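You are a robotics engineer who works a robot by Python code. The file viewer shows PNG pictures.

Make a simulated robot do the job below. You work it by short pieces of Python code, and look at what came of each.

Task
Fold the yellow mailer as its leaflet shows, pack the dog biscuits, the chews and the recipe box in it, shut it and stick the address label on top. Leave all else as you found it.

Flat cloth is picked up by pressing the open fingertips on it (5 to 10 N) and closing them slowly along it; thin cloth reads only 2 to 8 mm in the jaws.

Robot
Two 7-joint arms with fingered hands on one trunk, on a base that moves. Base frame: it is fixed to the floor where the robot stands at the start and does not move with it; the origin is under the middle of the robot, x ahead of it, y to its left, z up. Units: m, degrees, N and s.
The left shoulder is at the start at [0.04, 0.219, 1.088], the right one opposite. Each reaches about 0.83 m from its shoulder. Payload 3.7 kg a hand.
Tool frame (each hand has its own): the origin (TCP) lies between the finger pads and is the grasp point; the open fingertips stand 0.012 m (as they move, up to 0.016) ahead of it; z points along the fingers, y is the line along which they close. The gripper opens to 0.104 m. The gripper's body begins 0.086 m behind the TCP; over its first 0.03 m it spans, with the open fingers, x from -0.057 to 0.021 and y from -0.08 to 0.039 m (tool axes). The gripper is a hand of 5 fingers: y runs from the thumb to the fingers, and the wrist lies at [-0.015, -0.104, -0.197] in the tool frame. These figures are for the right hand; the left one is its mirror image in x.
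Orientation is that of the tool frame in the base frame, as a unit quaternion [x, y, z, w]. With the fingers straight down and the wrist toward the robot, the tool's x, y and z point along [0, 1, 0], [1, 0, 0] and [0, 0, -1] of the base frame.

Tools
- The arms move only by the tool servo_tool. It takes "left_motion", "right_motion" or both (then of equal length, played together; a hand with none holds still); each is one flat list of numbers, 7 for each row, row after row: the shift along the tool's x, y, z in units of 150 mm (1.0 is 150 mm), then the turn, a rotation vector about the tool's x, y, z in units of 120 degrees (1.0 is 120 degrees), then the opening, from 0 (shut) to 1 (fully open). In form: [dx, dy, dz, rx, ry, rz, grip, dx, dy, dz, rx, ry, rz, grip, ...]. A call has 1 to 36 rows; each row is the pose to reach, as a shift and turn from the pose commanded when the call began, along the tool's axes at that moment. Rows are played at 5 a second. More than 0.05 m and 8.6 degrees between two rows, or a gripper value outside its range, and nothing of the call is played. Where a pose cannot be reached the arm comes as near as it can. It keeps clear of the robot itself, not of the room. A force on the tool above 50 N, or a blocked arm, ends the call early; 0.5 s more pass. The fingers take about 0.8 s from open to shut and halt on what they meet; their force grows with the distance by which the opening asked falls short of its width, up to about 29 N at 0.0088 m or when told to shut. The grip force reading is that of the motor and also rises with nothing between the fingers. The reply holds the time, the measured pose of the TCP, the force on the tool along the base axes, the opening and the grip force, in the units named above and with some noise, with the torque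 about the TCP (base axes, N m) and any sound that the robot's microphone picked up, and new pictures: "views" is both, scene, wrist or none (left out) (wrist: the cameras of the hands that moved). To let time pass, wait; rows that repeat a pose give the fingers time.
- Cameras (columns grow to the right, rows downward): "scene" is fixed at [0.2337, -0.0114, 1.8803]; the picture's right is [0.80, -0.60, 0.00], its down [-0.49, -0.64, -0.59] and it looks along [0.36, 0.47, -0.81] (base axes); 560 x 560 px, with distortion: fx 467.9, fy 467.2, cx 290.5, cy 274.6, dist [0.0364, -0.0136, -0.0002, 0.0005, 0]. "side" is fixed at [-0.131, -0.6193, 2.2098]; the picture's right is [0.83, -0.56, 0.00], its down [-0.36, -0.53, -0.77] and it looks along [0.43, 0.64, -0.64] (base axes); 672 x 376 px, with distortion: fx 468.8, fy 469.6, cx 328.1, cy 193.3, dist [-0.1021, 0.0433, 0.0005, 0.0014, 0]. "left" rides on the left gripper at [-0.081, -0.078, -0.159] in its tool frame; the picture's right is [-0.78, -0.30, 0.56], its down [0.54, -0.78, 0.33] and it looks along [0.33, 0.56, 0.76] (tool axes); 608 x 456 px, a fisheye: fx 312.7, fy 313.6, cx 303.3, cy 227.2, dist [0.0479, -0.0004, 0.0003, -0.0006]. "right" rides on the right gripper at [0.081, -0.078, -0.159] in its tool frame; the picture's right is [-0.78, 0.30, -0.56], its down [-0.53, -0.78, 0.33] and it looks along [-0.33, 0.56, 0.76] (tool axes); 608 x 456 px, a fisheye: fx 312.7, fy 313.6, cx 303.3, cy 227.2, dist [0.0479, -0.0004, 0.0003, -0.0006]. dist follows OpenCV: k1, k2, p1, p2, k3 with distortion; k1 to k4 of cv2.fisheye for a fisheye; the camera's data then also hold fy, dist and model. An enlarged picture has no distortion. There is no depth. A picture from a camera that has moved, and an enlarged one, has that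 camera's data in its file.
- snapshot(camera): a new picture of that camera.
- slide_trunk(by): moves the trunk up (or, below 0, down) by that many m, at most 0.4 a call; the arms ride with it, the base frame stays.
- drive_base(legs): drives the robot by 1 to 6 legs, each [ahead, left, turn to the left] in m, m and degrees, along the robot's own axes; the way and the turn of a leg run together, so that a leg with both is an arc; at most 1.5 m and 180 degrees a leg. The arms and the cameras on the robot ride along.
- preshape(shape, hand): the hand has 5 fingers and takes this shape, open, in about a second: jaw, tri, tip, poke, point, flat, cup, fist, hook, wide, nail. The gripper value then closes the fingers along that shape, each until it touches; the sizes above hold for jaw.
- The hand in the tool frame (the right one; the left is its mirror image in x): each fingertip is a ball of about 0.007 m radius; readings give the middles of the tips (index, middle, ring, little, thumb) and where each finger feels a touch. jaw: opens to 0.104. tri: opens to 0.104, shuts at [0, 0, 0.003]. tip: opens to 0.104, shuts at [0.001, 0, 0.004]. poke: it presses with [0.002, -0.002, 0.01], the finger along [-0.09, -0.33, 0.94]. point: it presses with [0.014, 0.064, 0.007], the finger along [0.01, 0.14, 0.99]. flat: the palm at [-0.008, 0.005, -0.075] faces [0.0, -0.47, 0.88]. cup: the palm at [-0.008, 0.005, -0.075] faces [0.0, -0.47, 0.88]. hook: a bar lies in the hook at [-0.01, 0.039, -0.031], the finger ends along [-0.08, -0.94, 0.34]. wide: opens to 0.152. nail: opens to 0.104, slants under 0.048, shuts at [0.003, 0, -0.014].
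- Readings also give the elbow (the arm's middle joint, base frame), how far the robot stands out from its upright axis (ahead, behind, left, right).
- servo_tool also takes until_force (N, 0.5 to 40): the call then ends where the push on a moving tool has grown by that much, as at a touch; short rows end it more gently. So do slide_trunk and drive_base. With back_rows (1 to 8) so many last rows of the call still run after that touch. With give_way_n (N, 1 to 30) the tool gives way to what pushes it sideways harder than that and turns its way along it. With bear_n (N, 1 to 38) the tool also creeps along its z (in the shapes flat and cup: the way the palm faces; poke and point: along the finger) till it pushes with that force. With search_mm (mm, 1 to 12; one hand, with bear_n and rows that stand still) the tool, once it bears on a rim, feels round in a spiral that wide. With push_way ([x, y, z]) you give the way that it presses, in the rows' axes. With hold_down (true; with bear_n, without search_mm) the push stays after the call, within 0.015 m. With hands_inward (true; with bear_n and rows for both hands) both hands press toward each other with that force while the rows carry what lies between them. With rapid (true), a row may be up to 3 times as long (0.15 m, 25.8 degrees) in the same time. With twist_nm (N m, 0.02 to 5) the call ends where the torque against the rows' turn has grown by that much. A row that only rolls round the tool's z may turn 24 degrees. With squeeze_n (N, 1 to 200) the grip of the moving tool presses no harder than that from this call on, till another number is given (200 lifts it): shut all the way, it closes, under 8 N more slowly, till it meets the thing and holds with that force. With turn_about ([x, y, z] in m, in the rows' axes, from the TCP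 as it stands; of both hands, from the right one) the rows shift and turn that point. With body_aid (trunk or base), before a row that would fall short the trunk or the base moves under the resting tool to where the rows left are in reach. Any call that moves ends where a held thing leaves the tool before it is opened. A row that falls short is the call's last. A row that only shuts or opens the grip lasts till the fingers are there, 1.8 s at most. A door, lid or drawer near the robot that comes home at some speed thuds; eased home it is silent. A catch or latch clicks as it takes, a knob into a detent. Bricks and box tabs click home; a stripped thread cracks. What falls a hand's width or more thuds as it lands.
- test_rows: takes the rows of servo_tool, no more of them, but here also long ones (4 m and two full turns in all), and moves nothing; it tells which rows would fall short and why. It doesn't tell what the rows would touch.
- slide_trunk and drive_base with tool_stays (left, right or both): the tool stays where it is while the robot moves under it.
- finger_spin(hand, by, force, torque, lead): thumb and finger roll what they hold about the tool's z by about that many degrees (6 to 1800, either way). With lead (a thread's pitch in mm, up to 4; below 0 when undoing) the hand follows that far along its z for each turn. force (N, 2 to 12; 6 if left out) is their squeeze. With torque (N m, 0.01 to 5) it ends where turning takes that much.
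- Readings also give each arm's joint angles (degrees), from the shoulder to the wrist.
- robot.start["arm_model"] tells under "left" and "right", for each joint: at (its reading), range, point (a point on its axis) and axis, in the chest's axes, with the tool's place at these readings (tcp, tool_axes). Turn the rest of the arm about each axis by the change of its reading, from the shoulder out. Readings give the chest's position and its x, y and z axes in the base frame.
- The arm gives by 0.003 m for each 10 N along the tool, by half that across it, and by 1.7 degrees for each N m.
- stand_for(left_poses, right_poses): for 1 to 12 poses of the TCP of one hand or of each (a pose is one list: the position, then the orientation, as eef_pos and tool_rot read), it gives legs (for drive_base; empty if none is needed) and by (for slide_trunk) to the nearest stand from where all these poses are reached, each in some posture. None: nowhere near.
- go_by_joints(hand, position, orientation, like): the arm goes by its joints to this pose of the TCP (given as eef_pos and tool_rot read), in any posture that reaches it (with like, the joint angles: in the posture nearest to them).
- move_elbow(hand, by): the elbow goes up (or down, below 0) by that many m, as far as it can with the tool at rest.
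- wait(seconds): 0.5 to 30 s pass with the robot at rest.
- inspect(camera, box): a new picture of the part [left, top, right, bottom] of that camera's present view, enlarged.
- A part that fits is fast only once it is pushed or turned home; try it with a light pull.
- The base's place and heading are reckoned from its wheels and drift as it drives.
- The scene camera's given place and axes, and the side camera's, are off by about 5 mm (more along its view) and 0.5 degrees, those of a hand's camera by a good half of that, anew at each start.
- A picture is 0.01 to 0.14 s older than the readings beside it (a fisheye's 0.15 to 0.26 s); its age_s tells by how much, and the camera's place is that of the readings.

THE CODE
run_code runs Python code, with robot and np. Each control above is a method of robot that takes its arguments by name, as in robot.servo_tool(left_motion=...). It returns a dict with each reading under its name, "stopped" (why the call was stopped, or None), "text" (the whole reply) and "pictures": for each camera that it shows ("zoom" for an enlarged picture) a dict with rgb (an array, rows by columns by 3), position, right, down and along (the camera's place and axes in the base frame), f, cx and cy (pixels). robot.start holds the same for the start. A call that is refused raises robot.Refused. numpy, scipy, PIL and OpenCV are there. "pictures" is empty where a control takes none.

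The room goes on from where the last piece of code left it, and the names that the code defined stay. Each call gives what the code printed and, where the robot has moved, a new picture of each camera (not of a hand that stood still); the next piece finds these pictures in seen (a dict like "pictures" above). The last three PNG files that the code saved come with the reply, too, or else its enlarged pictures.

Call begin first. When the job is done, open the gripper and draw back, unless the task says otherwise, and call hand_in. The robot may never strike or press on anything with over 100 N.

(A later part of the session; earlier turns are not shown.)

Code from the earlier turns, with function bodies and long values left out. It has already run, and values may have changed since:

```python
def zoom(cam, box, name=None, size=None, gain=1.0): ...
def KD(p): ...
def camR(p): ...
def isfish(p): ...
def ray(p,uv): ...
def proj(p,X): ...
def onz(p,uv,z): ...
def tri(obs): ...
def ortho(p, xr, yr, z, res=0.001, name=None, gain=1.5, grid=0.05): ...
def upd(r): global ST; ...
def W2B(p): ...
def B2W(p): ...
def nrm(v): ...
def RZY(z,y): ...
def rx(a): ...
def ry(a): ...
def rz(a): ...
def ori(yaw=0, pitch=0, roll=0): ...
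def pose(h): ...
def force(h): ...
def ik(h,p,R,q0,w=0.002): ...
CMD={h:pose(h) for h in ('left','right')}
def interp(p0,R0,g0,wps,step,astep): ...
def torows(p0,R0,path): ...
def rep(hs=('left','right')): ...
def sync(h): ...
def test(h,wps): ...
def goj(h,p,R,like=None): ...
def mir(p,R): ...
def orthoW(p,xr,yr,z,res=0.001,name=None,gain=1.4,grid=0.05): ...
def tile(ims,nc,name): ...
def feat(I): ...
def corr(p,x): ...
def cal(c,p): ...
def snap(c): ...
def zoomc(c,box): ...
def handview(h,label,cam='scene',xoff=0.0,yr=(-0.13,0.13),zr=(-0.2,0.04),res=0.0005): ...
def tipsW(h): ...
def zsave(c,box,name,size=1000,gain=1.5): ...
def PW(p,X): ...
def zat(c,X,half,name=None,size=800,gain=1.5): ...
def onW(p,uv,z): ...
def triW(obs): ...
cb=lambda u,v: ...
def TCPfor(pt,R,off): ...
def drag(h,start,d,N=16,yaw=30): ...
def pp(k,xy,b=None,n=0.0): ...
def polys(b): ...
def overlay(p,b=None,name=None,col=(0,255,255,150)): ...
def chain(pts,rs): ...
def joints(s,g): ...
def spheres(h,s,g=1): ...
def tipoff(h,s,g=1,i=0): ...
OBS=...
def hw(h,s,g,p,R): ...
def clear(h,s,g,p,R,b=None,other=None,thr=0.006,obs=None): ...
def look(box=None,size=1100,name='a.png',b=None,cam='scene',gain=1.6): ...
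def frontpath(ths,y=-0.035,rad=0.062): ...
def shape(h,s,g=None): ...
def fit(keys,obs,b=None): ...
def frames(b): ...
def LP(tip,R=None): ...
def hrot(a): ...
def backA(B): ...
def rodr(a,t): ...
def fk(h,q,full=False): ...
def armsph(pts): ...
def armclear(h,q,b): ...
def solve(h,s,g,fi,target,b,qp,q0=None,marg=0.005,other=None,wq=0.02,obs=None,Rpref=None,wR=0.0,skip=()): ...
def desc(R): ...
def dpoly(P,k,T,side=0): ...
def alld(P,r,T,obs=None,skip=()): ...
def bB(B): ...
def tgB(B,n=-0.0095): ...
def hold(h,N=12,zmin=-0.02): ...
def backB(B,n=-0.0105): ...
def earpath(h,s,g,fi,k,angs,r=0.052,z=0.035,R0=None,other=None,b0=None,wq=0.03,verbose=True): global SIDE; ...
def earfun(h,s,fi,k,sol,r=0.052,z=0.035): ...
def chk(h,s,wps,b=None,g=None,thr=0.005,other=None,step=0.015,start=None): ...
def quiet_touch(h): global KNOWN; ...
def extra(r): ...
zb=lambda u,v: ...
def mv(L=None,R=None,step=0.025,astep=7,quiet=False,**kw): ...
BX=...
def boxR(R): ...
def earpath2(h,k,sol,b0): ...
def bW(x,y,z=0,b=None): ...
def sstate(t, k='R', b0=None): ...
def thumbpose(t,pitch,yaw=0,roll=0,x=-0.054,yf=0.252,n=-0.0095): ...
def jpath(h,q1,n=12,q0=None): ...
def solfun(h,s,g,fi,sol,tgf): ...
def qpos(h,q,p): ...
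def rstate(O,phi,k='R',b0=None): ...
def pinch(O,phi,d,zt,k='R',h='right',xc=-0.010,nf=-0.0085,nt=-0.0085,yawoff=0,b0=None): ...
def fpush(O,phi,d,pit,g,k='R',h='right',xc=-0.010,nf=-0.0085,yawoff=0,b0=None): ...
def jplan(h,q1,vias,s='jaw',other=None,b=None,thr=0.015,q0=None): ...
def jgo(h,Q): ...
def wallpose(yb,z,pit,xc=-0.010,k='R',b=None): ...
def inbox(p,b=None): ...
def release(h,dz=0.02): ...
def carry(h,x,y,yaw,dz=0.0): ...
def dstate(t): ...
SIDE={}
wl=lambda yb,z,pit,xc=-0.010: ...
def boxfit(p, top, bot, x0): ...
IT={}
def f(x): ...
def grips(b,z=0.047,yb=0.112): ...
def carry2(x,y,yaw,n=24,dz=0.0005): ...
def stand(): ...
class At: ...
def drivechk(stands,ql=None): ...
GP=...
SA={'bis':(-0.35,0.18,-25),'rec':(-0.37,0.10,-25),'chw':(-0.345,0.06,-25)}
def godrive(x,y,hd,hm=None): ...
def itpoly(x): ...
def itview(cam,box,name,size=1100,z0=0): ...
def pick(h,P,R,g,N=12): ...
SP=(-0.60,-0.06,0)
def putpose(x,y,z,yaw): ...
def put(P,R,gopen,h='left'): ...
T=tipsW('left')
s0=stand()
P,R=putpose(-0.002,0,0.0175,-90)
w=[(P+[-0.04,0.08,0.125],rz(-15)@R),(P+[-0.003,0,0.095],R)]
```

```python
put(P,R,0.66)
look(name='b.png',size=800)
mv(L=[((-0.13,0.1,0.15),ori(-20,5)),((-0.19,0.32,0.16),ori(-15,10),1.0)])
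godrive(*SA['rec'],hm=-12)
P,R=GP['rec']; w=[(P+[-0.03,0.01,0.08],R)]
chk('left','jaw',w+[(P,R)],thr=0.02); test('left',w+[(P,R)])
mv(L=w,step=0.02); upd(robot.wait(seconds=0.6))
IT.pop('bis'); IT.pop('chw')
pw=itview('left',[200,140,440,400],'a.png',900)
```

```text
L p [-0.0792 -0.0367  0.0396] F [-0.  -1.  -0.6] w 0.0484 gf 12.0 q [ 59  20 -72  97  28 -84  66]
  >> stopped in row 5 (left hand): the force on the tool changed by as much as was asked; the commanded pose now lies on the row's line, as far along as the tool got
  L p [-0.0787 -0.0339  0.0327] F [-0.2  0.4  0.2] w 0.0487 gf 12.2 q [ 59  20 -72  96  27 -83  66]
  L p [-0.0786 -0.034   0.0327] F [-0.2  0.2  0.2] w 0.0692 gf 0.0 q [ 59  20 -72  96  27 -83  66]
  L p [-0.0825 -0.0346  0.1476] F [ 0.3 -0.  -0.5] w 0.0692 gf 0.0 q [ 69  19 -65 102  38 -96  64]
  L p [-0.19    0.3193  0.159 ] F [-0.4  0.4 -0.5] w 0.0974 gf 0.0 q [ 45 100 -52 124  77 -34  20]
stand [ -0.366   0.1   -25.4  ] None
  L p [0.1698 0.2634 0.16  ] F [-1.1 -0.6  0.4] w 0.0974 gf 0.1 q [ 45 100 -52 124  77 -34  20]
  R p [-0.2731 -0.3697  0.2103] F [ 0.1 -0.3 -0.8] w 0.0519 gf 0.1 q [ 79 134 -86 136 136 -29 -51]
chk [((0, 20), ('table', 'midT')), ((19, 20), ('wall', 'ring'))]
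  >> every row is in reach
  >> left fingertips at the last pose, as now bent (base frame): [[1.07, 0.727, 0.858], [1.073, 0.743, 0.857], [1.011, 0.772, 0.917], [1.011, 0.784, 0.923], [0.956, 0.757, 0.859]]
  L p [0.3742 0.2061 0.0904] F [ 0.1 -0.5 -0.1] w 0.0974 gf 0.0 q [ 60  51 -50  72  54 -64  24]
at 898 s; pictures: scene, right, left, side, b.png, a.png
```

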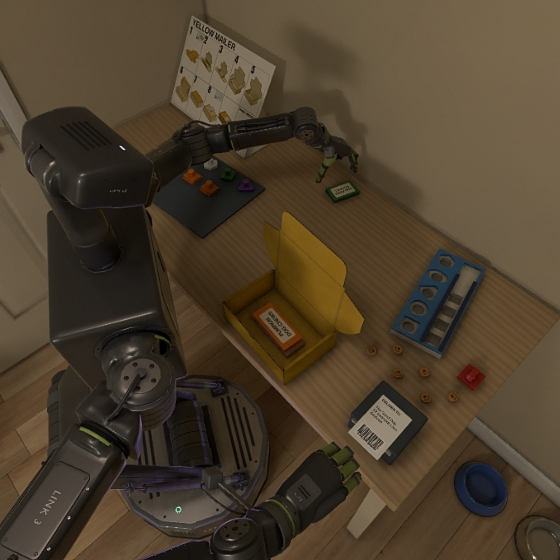

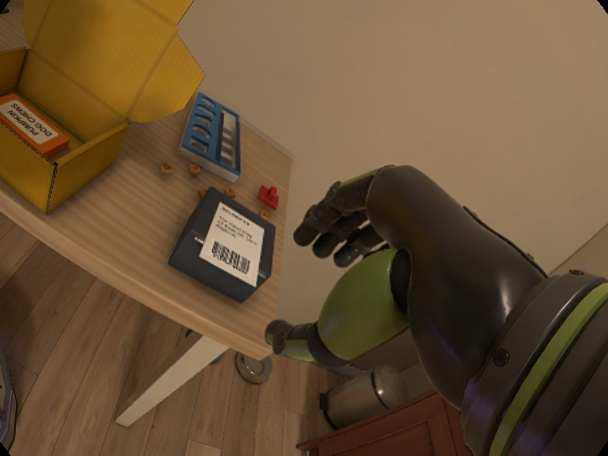

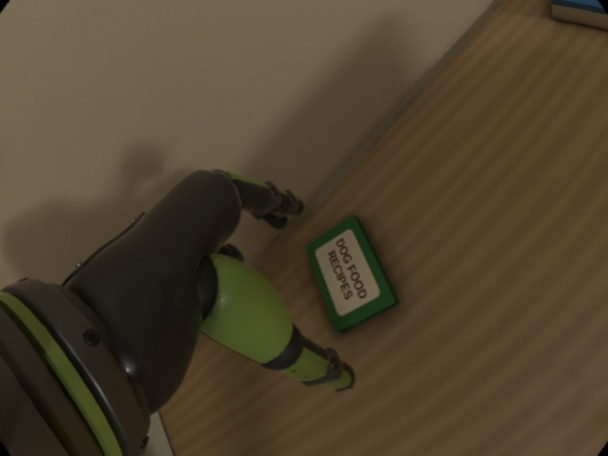

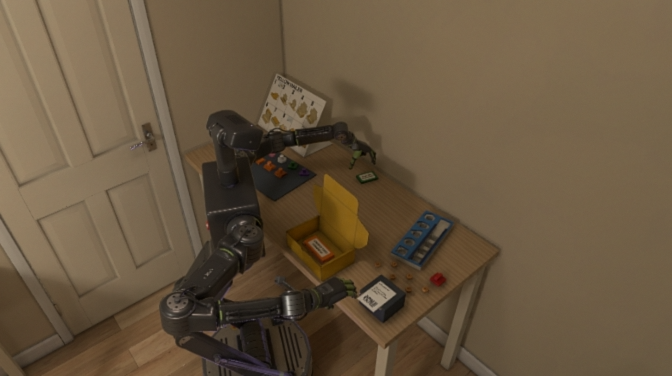

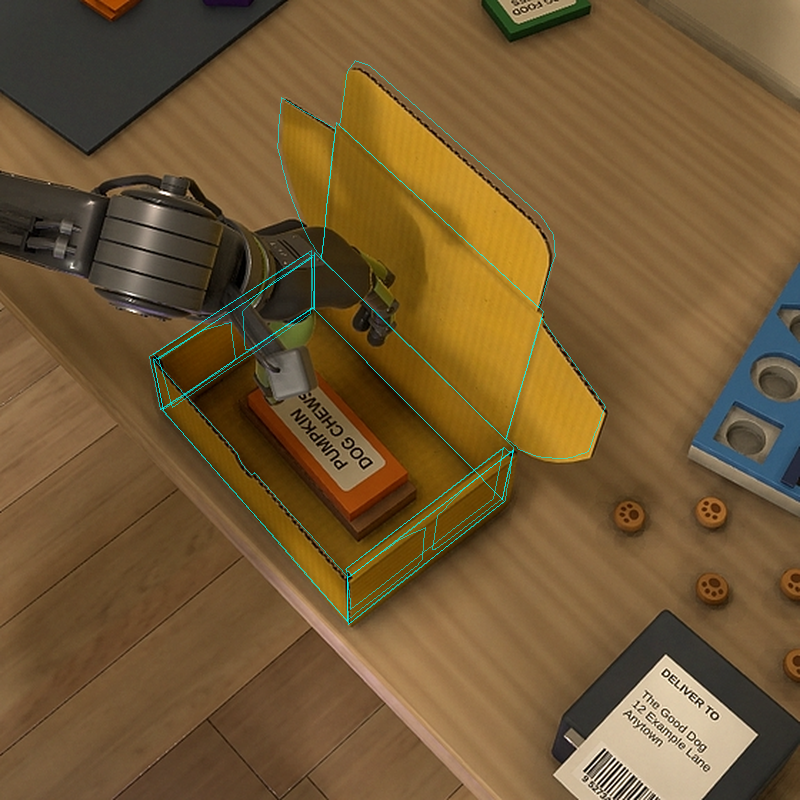

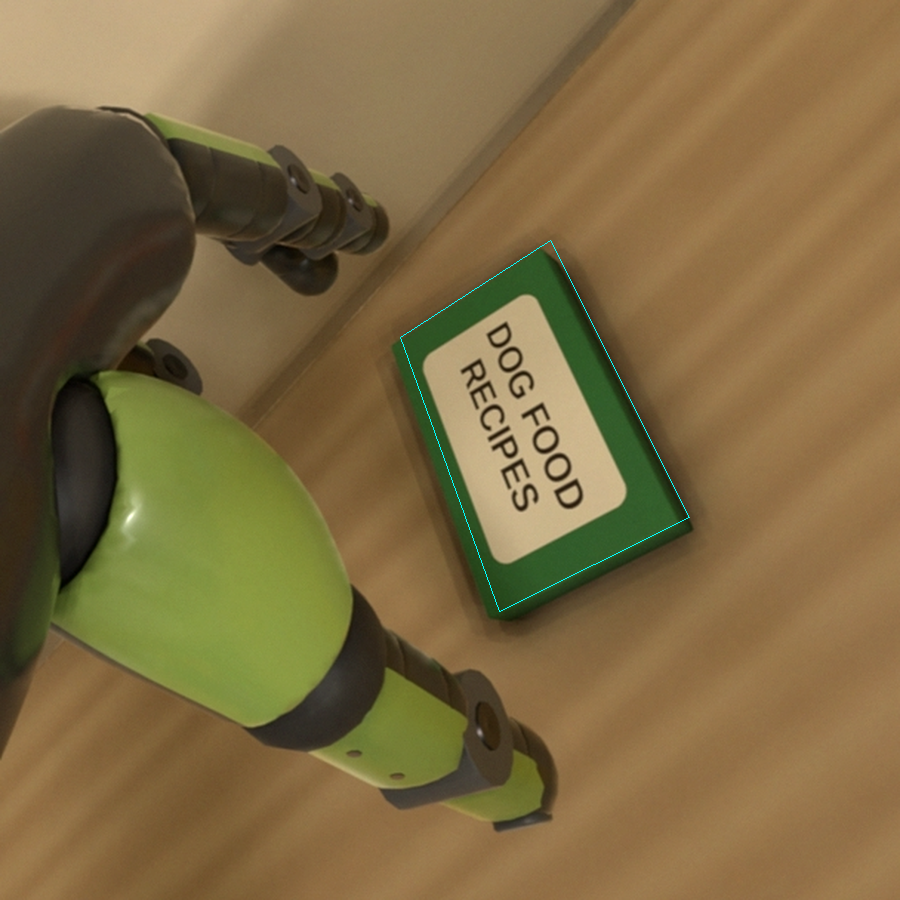

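```python
C=onW(pw,[(495,612),(394,342),(546,246),(685,520)],0.012); print(C.round(4)); c=C.mean(0); v=(C[1]-C[0]+C[2]-C[3]); yw=np.degrees(np.arctan2(v[1],v[0])); print(c,yw)
MUTE=[]
P=np.array([c[0],c[1],0.011]); R=ori(yw,0.3)
mv(L=[(P+[0,0,0.03],R,1.0),(P+[0,0,0.014],R,1.0)],step=0.015); print(tipsW('left').round(4))
mv(L=[(P+[0,0,-0.006],R)],step=0.003,until_force=2.5); print(tipsW('left').round(4))
assert tipsW('left')[[0,1,4],2].max()<0.0115
sync('left'); mv(L=[(CMD['left'][0]+[0,0,0.001],None,None,2)],quiet=True)
mv(L=[(None,None,0.0,1),(None,None,0.0,3)],squeeze_n=12)
sync('left'); P,R=CMD['left']; T=tipsW('left'); print(T.round(4))
c=(T[0]+T[1])/4+T[4]/2; c[2]=0
HOLD=dict(R=R.T@rz(yw),p=R.T@(c-P))
mv(L=[(P+[-0.003,0,0.025],None)],step=0.006)
zat('left',pose('left')[0],110,'a.png',700,1.8)
```

```text
[[0.3689 0.2368 0.012 ]
 [0.4543 0.2124 0.012 ]
 [0.4369 0.1576 0.012 ]
 [0.3519 0.1826 0.012 ]]
[0.403  0.1974 0.012 ] -16.17225106888542
  L p [0.4057 0.1998 0.0253] F [ 0.7  0.2 -0.2] w 0.0974 gf 0.0 q [ 59  43 -53  56  53 -54  18]
[[0.4596 0.175  0.0226]
 [0.4653 0.1909 0.0217]
 [0.4054 0.2253 0.0815]
 [0.4068 0.2375 0.0871]
 [0.349  0.2169 0.0232]]
  >> stopped in row 7 (left hand): the force on the tool changed by as much as was asked; the commanded pose now lies on the row's line, as far along as the tool got
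  L p [0.4027 0.1963 0.0112] F [-0.5  0.3  0.6] w 0.0974 gf 0.1 q [ 58  43 -53  56  52 -52  19]
[[0.4568 0.1719 0.0082]
 [0.4621 0.1892 0.0069]
 [0.4026 0.222  0.0673]
 [0.4039 0.2343 0.0728]
 [0.3459 0.213  0.0094]]
  >> left_touch: [[-0.0088, 0.0454, 0.0042], [0.0087, 0.0466, 0.0039], -, -, [0.0003, -0.0449, 0.0008]]
  L p [0.4033 0.1961 0.0132] F [ 0.   0.2 -0.1] w 0.0824 gf 11.9 q [ 58  43 -53  55  52 -52  19]
[[0.4494 0.1738 0.0092]
 [0.4536 0.1906 0.0095]
 [0.4037 0.2223 0.0753]
 [0.4049 0.2327 0.0811]
 [0.3548 0.2095 0.01  ]]
  >> left_touch: [[-0.0089, 0.045, 0.0036], [0.0088, 0.0454, 0.0033], -, -, [0.0, -0.0444, 0.0016]]
  L p [0.3989 0.1962 0.0375] F [ 0.5  0.5 -0.3] w 0.0825 gf 11.5 q [ 59  44 -52  59  52 -56  21]
at 907 s; pictures: scene, left, side, a.png
```

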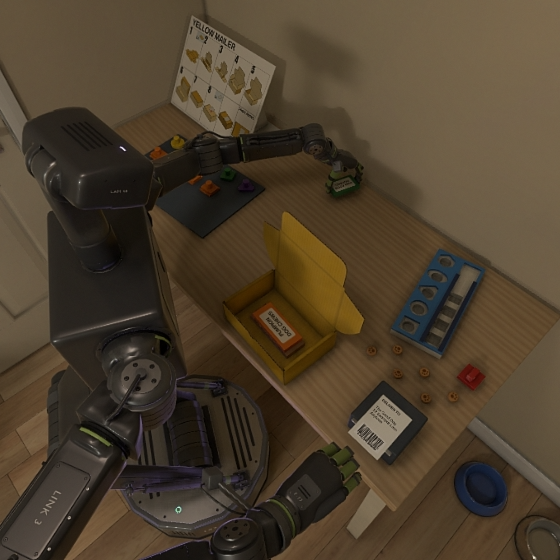

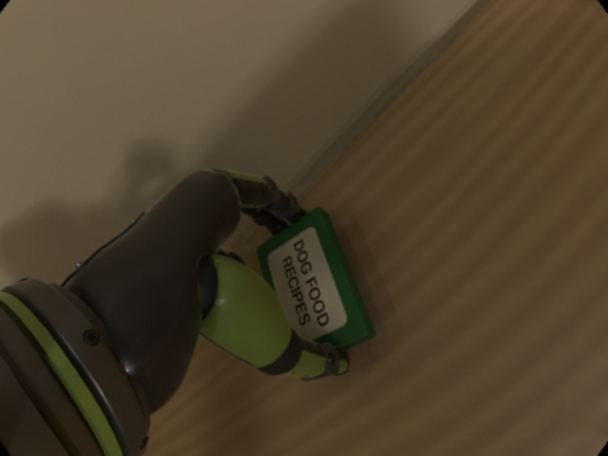

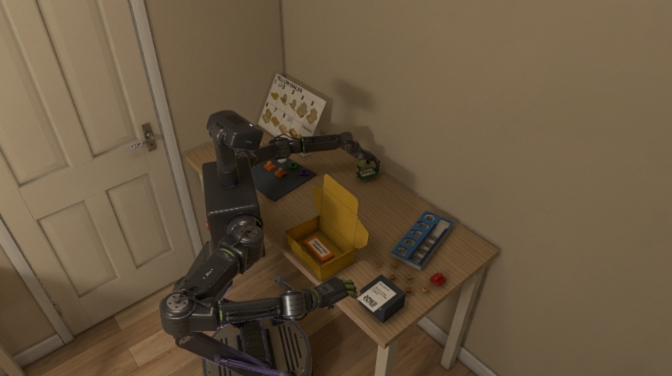

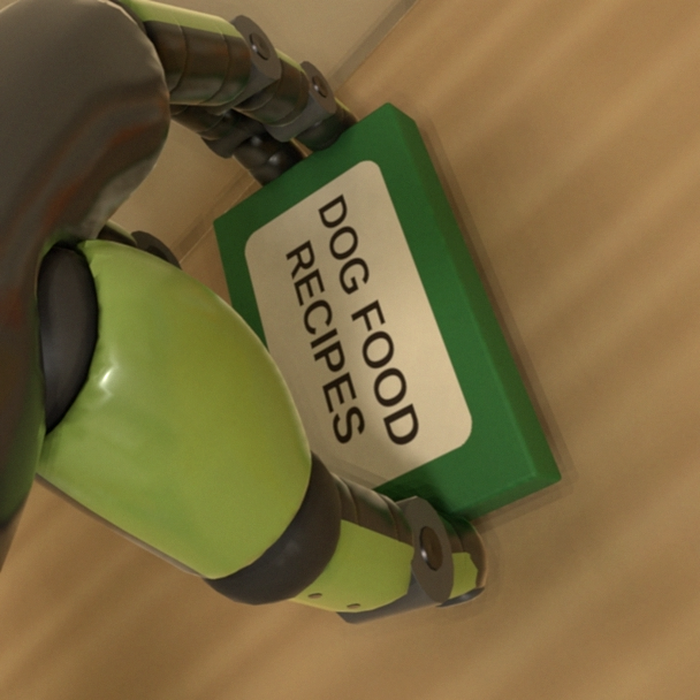

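```python
MUTE=['left']
sync('left'); P,R=CMD['left']
mv(L=[(P+[-0.05,0.02,0.07],None),((0.18,0.28,0.15),rz(-45)@R)],step=0.02)
SP=(-0.60,-0.03,0)
s0=stand(); drivechk([(s0[0],s0[1],-12),(SP[0],SP[1],-12),SP])
godrive(*SP,hm=-12)
P,R=putpose(-0.002,0,0.032,-90); print(P,desc(R))
w=[(P+[-0.04,0.10,0.11],rz(15)@R),(P+[-0.003,0,0.085],R)]
chk('left','jaw',w+[(P+[0,0,0.004],R)],g=0.9,thr=0.012); test('left',w+[(P,R)])
mv(L=w,step=0.02); upd(robot.wait(seconds=0.5))
look(box=[120,60,560,456],cam='left',name='a.png',size=900)
```

```text
L p [0.1806 0.2791 0.1499] F [-0.2  0.3 -1.5] w 0.0824 gf 11.7 q [ 42  91 -43 108 104 -54 -23]
drive [(147, ('left', 'leaf'), 7), (262, ('left', 'pieces'), 7), (283, ('right', 'disp'), 7), (288, ('left', 'DL'), 7), (305, ('left', 'table'), 6)]
stand [-0.602 -0.035  0.5  ] None
  L p [-0.1866  0.3643  0.1489] F [ 0.9 -0.8 -0.3] w 0.0837 gf 12.0 q [ 42  91 -43 108 104 -54 -23]
  R p [-0.313  -0.4176  0.2106] F [-1.1  0.   0.2] w 0.0519 gf 0.0 q [ 79 134 -86 136 136 -29 -51]
[-0.08   -0.0344  0.0452] ('axis', array([-0.03, -0.6 , -0.8 ]), 'z', array([-0., -0., -1.]), 'x', array([ 1.  , -0.05, -0.  ]))
chk []
  >> every row is in reach
  >> left fingertips at the last pose, as now bent (base frame): [[0.55, 0.414, 0.892], [0.568, 0.414, 0.892], [0.582, 0.469, 0.962], [0.594, 0.471, 0.966], [0.555, 0.513, 0.893]]
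  L p [-0.0822 -0.0357  0.1326] F [-0.5 -0.1 -0.8] w 0.0834 gf 11.2 q [ 69  16 -56  73  88 -82 -45]
at 920 s; pictures: scene, right, left, side, a.png
```

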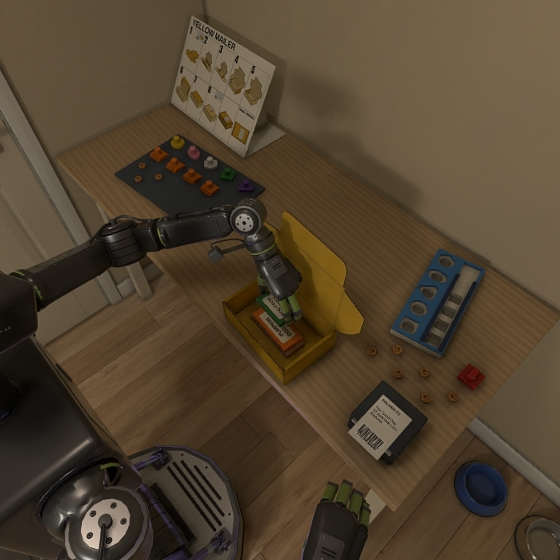

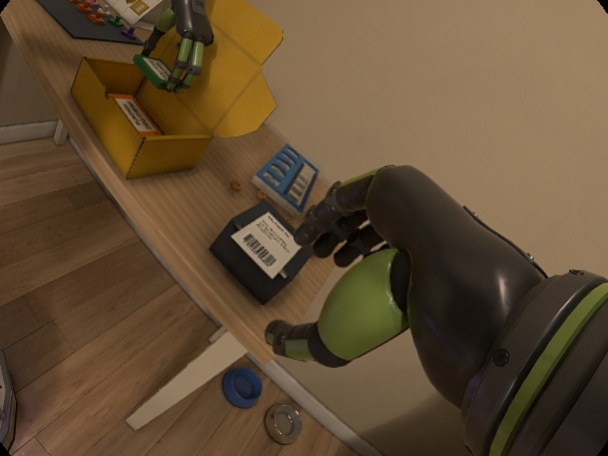

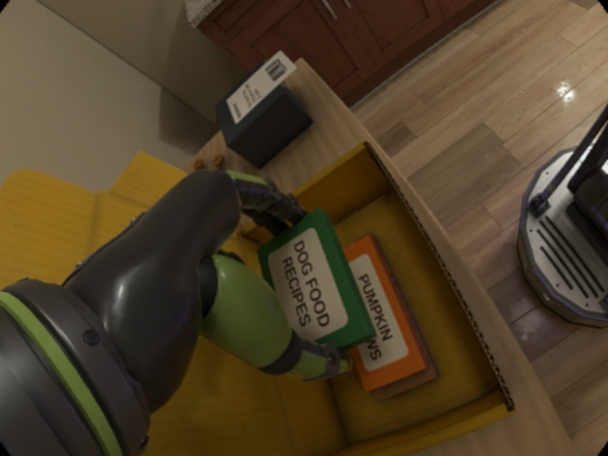

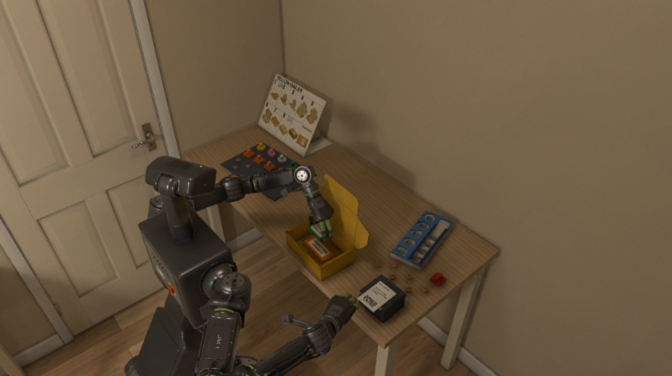

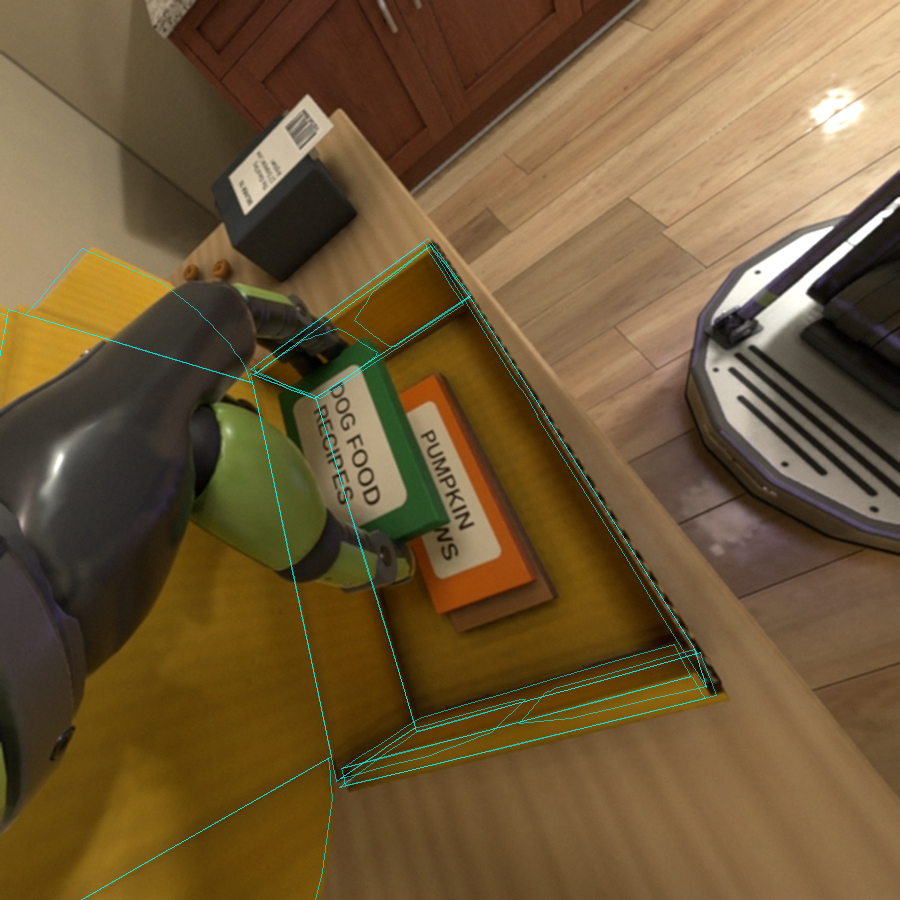

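```python
put(P,R,1.0)
mv(L=[((-0.13,0.12,0.16),ori(-70,5)),((-0.2,0.25,0.17),ori(-40,20),0.5)])
MUTE=[]
look(name='b.png',size=900)
zsave('scene',[165,60,265,160],'a.png',1300,1.6)
```

```text
L p [-0.0808 -0.0353  0.053 ] F [ 0.6 -0.1  0. ] w 0.0834 gf 11.8 q [ 63  16 -60  70  86 -75 -50]
  >> stopped in row 5 (left hand): the force on the tool changed by as much as was asked; the commanded pose now lies on the row's line, as far along as the tool got
  L p [-0.0802 -0.0347  0.0474] F [-0.2 -0.5  0.1] w 0.0834 gf 11.4 q [ 62  16 -60  70  86 -75 -51]
  L p [-0.0804 -0.0345  0.0473] F [-0.3  0.3  0.6] w 0.1017 gf 0.1 q [ 62  16 -60  70  86 -75 -51]
  L p [-0.0842 -0.0338  0.1617] F [ 0.3 -0.2  0.4] w 0.1017 gf 0.1 q [ 72  16 -55  74  89 -84 -42]
  L p [-0.2008  0.2509  0.1676] F [ 0.4 -0.4  0.1] w 0.0507 gf 0.0 q [ 26 100 -38 127 111 -20 -24]
at 932 s; pictures: scene, left, side, b.png, a.png
```

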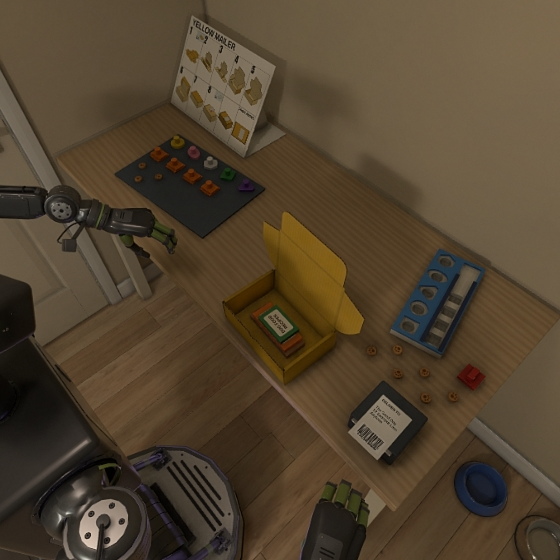

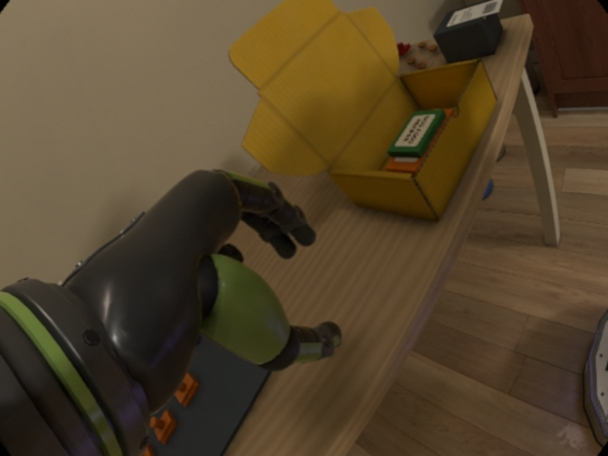

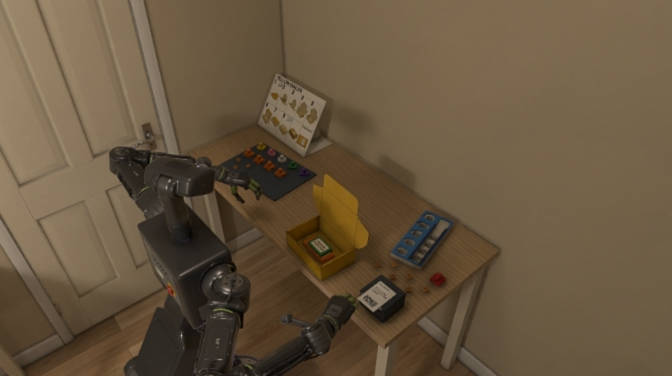

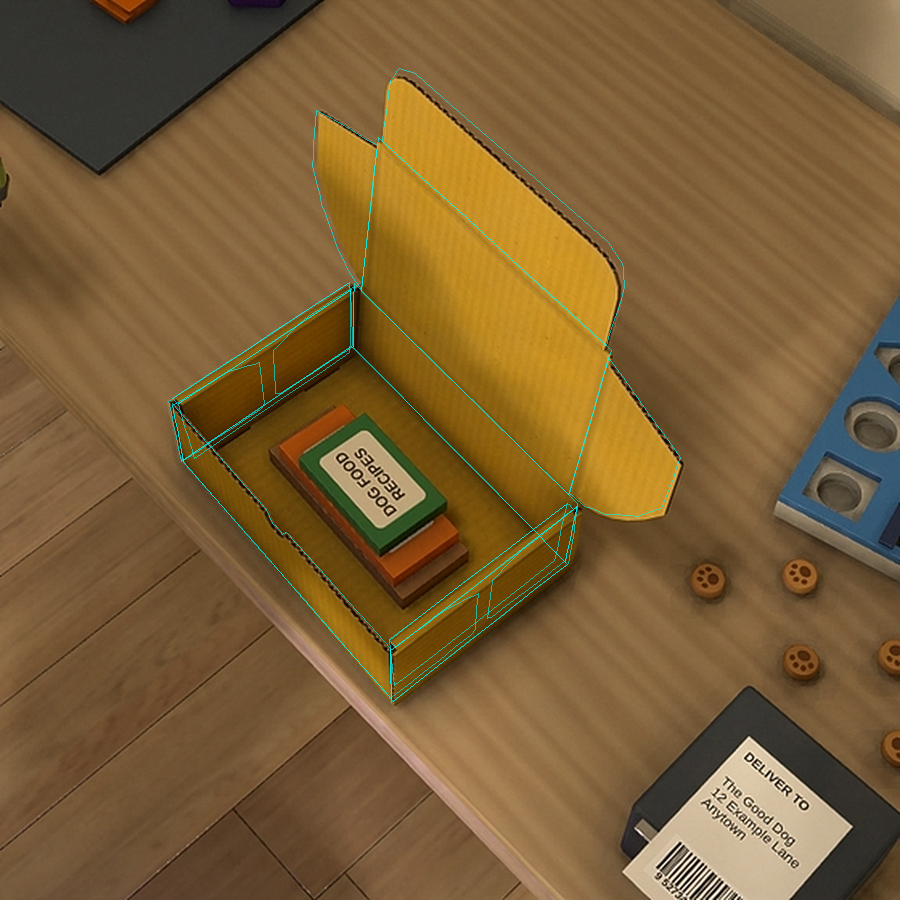

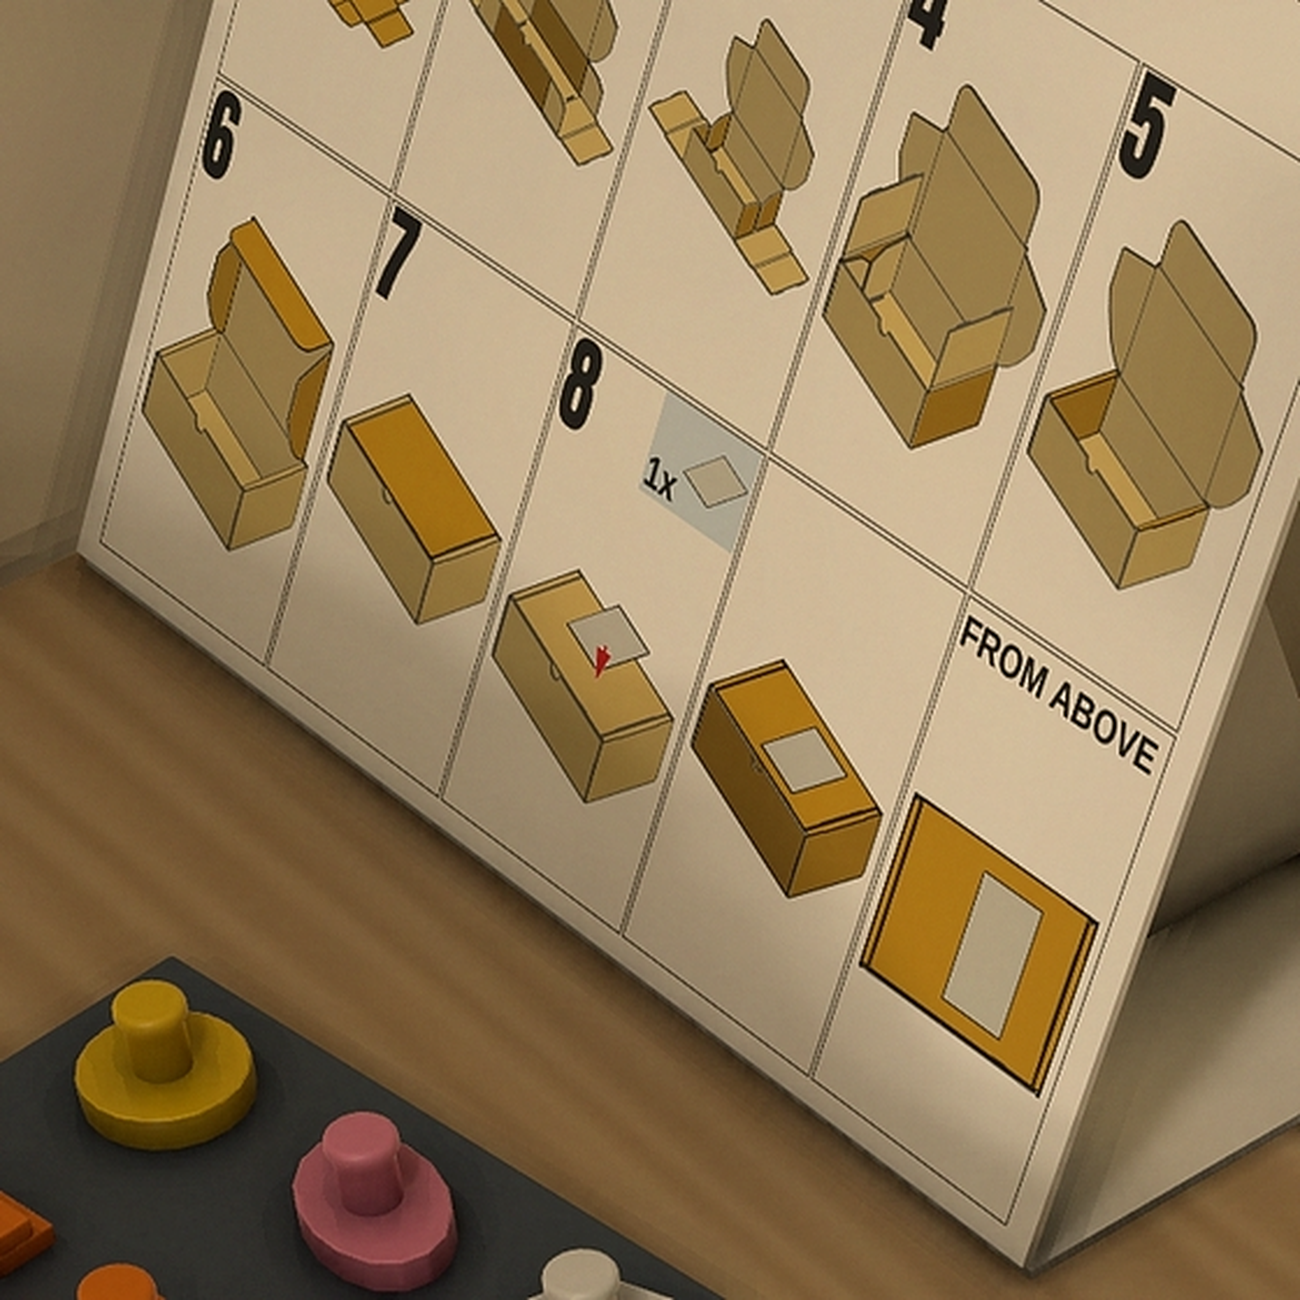

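```python
godrive(-0.51,-0.011,-3.2)
p1=look(name='b.png',size=900); pr=look(box=[0,0,330,250],cam='right',name='c.png',size=900)
def fstate(k,a,b0=None):
    b=dict(b0 or BX); b[k]=a; b['Lid']=b['Lid']+16*np.clip(a/26,0,1)*np.cos(np.radians(a)); return b
def ftarget(k,a,n=-0.0095,w=0.047,u=0.085): return pp(k,(0.154+u,(1 if k=='DL' else -1)*(0.107+w)),fstate(k,a),n=n)
Rh=ori(BX['yaw']+35,14); Ph=TCPfor(bW(-0.008,0,0.050),Rh,tipoff('right','jaw',0,4)*0+np.array([0,0,0.003]))
HR=('right','jaw',0.0,Ph,Rh); print(clear(*HR,thr=0.02), ik('right',Ph,Rh,[60,40,-60,110,60,-60,20])[0].round())
def flappath(h,k,other,R0):
    global SIDE
    SIDE={k:-1}; out=[]; q=None
    for a in (-12,5,25,45,70,95,115,128):
        b=fstate(k,a); tg=ftarget(k,a)
        if q is None: q,_,_=ik(h,TCPfor(tg,R0,tipoff(h,'point',1,0)),R0,[60,50,-60,70,120,-70,-60])
        q,P,R,c=solve(h,'point',1,0,tg,b,q,other=other,wq=0.03,marg=0.008); out.append((a,P,R,q))
        print(a,P,q.round(),round(c,1),*desc(R),clear(h,'point',1,P,R,b,other=other,thr=0.004),clear(*other,b=b,thr=0.01))
    SIDE={}; return out
FL=flappath('left','DL',HR,ori(-90,35))
```

```text
stand [-0.508 -0.009 -3.3  ] None
  L p [-0.0926  0.2512  0.1682] F [-0.1 -0.2 -0.4] w 0.0507 gf 0.0 q [ 26 100 -38 127 111 -20 -24]
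  R p [-0.2469 -0.4094  0.2104] F [ 0.4 -0.1  0.5] w 0.0519 gf 0.0 q [ 79 134 -86 136 136 -29 -51]
[] [ 42.  32. -64. 124.  20. -69.  43.]
-12 [0.042  0.1707 0.1336] [ 72.  37. -65.  45. 131. -90. -68.] 0.4 axis [-0.14 -0.86 -0.49] z [-0.29 -0.38 -0.88] x [ 0.94  0.03 -0.33] [('DL', 'idxT', 2), ('DL', 'idx', 2)] []
5 [0.0271 0.1751 0.1358] [ 72.  38. -65.  47. 132. -93. -69.] 0.0 axis [-0.2  -0.85 -0.49] z [-0.33 -0.37 -0.87] x [ 0.94 -0.02 -0.35] [('DL', 'idxT', 2)] []
25 [-0.0002  0.1748  0.1337] [ 71.  39. -66.  50. 133. -97. -69.] 0.0 axis [-0.3  -0.83 -0.47] z [-0.39 -0.33 -0.86] x [ 0.92 -0.12 -0.37] [('DL', 'idxT', 2)] []
45 [-0.0097  0.168   0.1328] [ 71.  39. -67.  53. 134. -97. -69.] 0.0 axis [-0.33 -0.82 -0.47] z [-0.41 -0.33 -0.85] x [ 0.91 -0.16 -0.37] [('DL', 'idxT', 2)] []
70 [-0.0141  0.1524  0.1351] [ 71.  38. -67.  54. 134. -97. -69.] 0.0 axis [-0.36 -0.81 -0.45] z [-0.42 -0.33 -0.85] x [ 0.91 -0.2  -0.37] [('DL', 'idxT', 2)] []
95 [-0.0103  0.1318  0.1392] [ 71.  36. -66.  54. 134. -96. -69.] 0.0 axis [-0.36 -0.82 -0.44] z [-0.41 -0.34 -0.85] x [ 0.91 -0.21 -0.35] [('DL', 'idxT', 2)] []
115 [-0.0021  0.1145  0.1413] [ 71.  34. -66.  53. 134. -93. -69.] 0.0 axis [-0.34 -0.83 -0.43] z [-0.39 -0.36 -0.85] x [ 0.92 -0.2  -0.33] [('DL', 'idxT', 2)] []
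128 [0.0051 0.1039 0.1412] [ 71.  33. -66.  52. 134. -92. -69.] 0.0 axis [-0.32 -0.84 -0.43] z [-0.37 -0.37 -0.85] x [ 0.93 -0.19 -0.32] [('DL', 'idxT', 2)] []
at 934 s; pictures: scene, right, left, side, b.png, c.png
```

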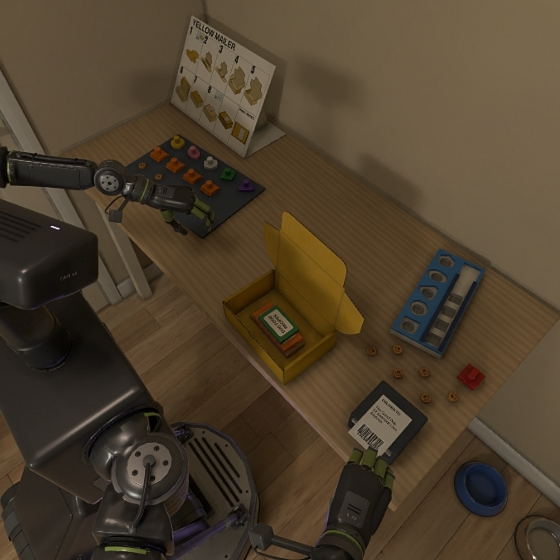

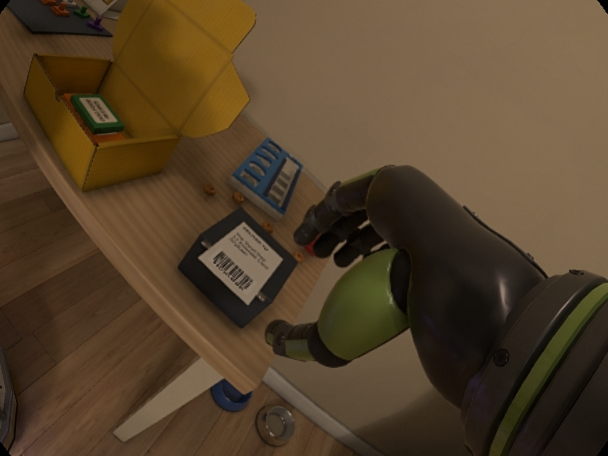

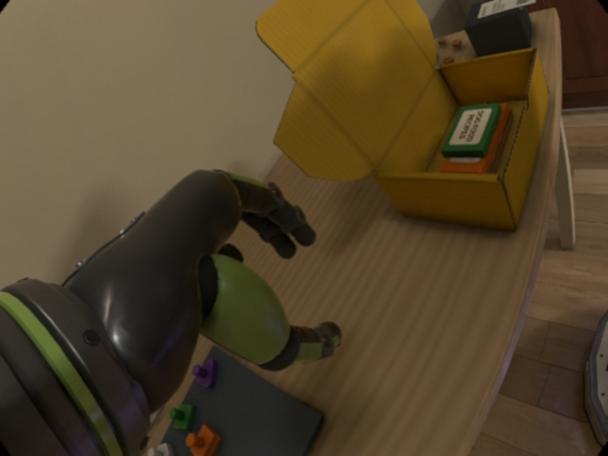

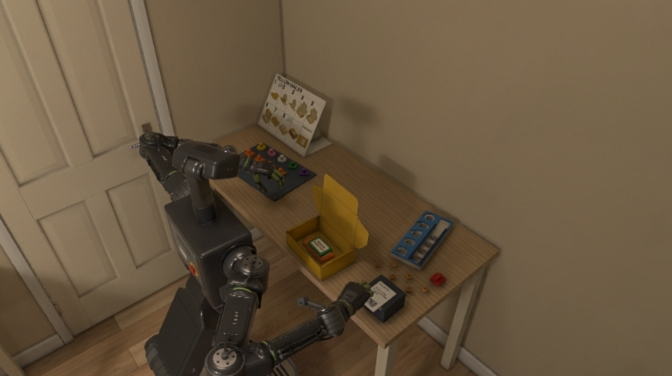

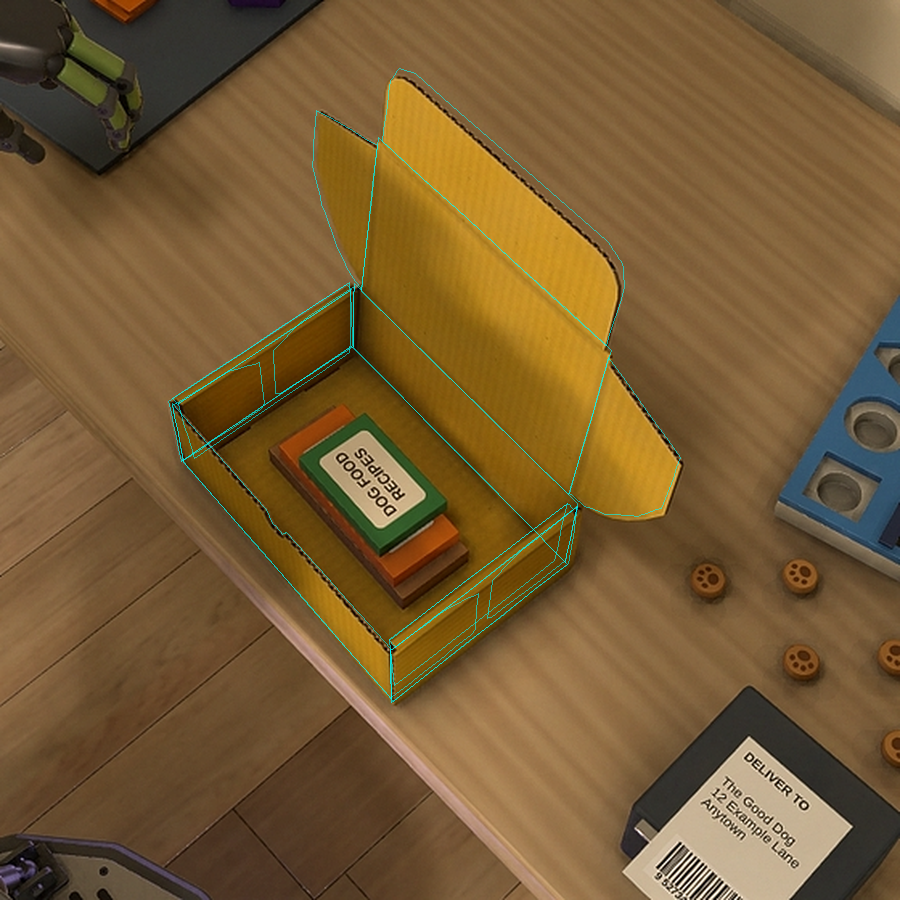

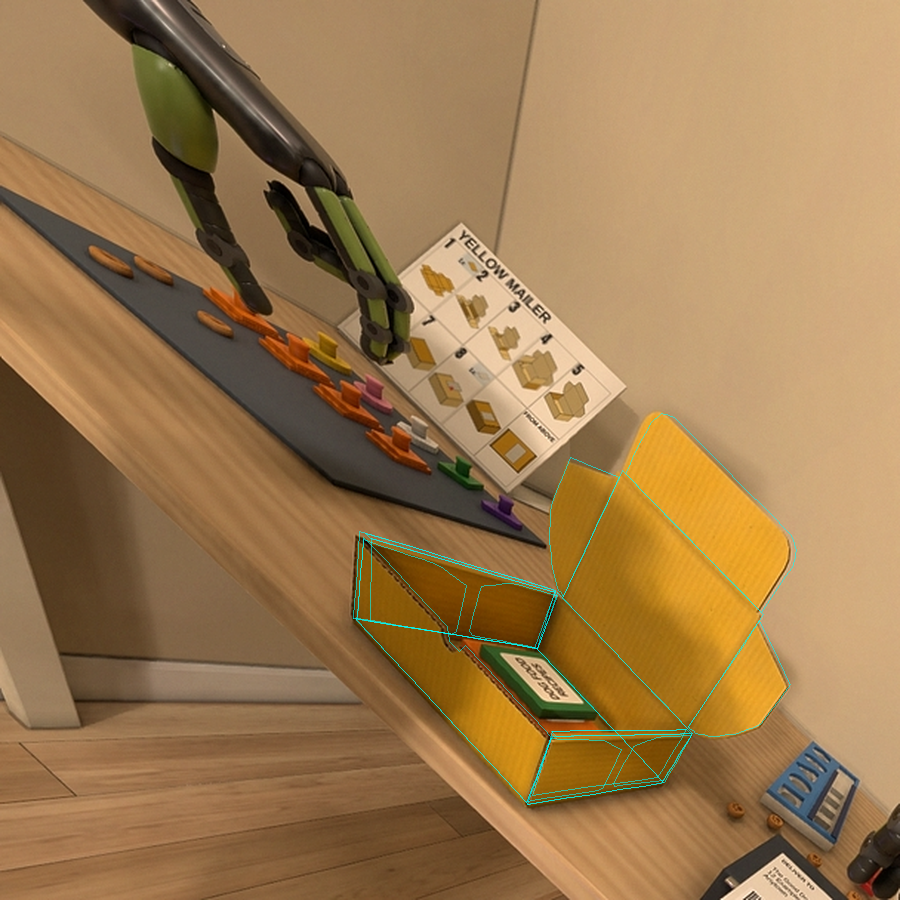

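```python
BX['T']=1.5
def flapfun(h,k,sol): return solfun(h,'point',1,0,sol,lambda a,**kw: ftarget(k,a,**kw))
fl=flapfun('left','DL',FL)
shape('left','point')
wr_=[((-0.19,-0.25,0.17),ori(35,18),0.0),(Ph+[-0.02,-0.01,0.085],Rh),(Ph+[0,0,0.012],Rh)]
P0,R0=fl(-14); wl_=[((-0.03,0.30,0.16),ori(-80,15)),(P0+[0.005,0.06,0.01],R0),(P0,R0)]
chk('right','jaw',wr_,thr=0.01); chk('left','point',wl_,other=HR,thr=0.006)
test('right',wr_); test('left',wl_+[fl(60),fl(128)])
```

```text
chk []
chk []
  >> right hand would fall short: row 1, 2, 3 (row 1: joint 4 at its end (1 is at the shoulder); short by 0.085 m and 8.0 degrees; another posture of the arm reaches the last pose; with body_aid the robot looks for a place from which the rows are in reach)
  >> right fingertips at the last pose, as now bent (base frame): [[0.573, 0.488, 0.922], [0.583, 0.475, 0.922], [0.594, 0.462, 0.925], [0.602, 0.45, 0.938], [0.525, 0.443, 0.906]]
  >> every row is in reach
  >> left fingertips at the last pose, as now bent (base frame): [[0.617, 0.554, 1.021], [0.654, 0.639, 1.033], [0.67, 0.643, 1.032], [0.683, 0.643, 1.031], [0.621, 0.594, 1.032]]
at 937 s; pictures: scene, left, side
```

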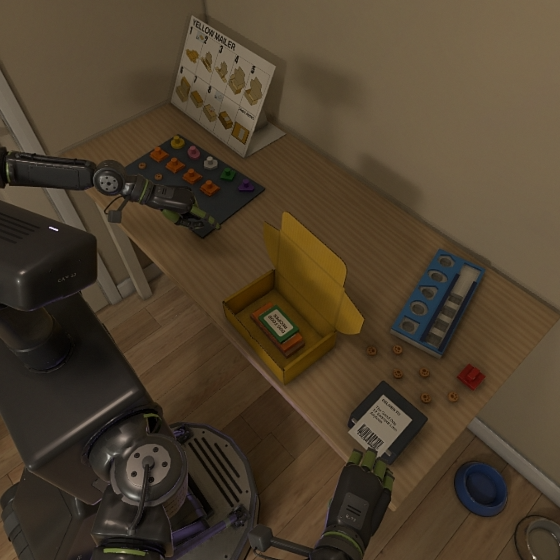

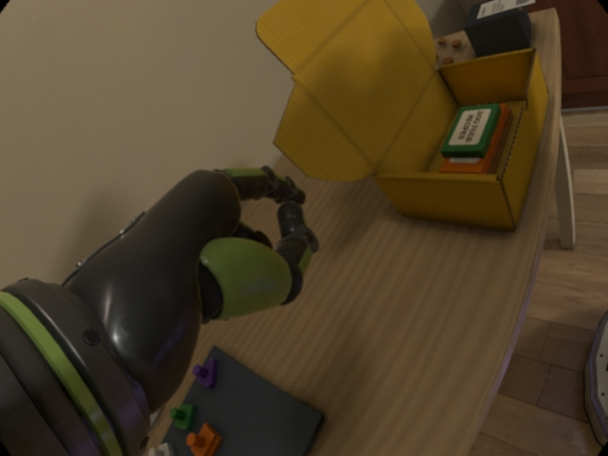

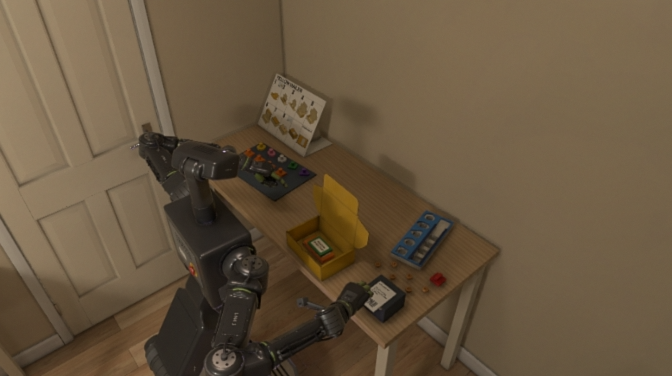

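```python
Rh=ori(BX['yaw']+55,10); Ph=bW(-0.010,0,0.052); HR=('right','jaw',0.0,Ph,Rh)
print([clear(*HR,b=fstate('DL',a),thr=0.015) for a in (25,128)])
wr_=[((-0.13,-0.36,0.18),ori(50,18),0.0),((-0.11,-0.2,0.16),Rh),(Ph+[-0.01,-0.005,0.085],Rh),(Ph+[0,0,0.010],Rh)]
chk('right','jaw',wr_,thr=0.012); r=test('right',wr_)
assert 'every row' in r['text']
mv(R=wr_[:3],L=wl_[:2]); mv(R=wr_[3:],step=0.012)
hold('right',14,zmin=0.04)
MUTE=['right']
mv(L=wl_[2:],step=0.012)
mv(L=[fl(a) for a in (-5,5,15,25,35,45)],step=0.006)
look(b=fstate('DL',45))
```

```text
[[], []]
chk []
  >> every row is in reach
  >> right fingertips at the last pose, as now bent (base frame): [[0.562, 0.494, 0.916], [0.576, 0.485, 0.916], [0.59, 0.477, 0.919], [0.603, 0.469, 0.933], [0.532, 0.435, 0.906]]
  L p [0.0481 0.2298 0.1425] F [0.4 0.5 0. ] w 0.0959 gf 0.0 q [  70   34  -44   34  114 -104  -72]
  R p [-0.0961 -0.0399  0.1405] F [-0.1 -0.4 -0.1] w 0.0000 gf 28.9 q [ 76  42 -80 125  58 -55  33]
  R p [-0.0893 -0.0343  0.0622] F [-0.2  0.2 -0.3] w 0.0000 gf 28.9 q [ 67  40 -85 119  47 -48  32]
  >> stopped in row 3 (right hand): the force on the tool changed by as much as was asked; the commanded pose now lies on the row's line, as far along as the tool got
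  >> right_touch: [-, [-0.0064, 0.0038, 0.0037], -, -, -]
  R p [-0.0887 -0.0327  0.0581] F [ 1.3 -0.1 13.3] w 0.0000 gf 29.2 q [ 66  40 -85 118  46 -47  32]
  L p [0.043  0.1684 0.1321] F [ 0.7 -0.1  1.7] w 0.0959 gf 0.1 q [ 65  33 -43  47 114 -96 -64]
  >> left_touch: [[-0.0181, 0.0662, 0.0064], -, -, -, -]
  L p [-0.0101  0.1697  0.1338] F [ 2.6  1.4 -1. ] w 0.0959 gf 0.0 q [  61   35  -42   54  117 -104  -63]
at 951 s; pictures: scene, right, left, side, a.png
```

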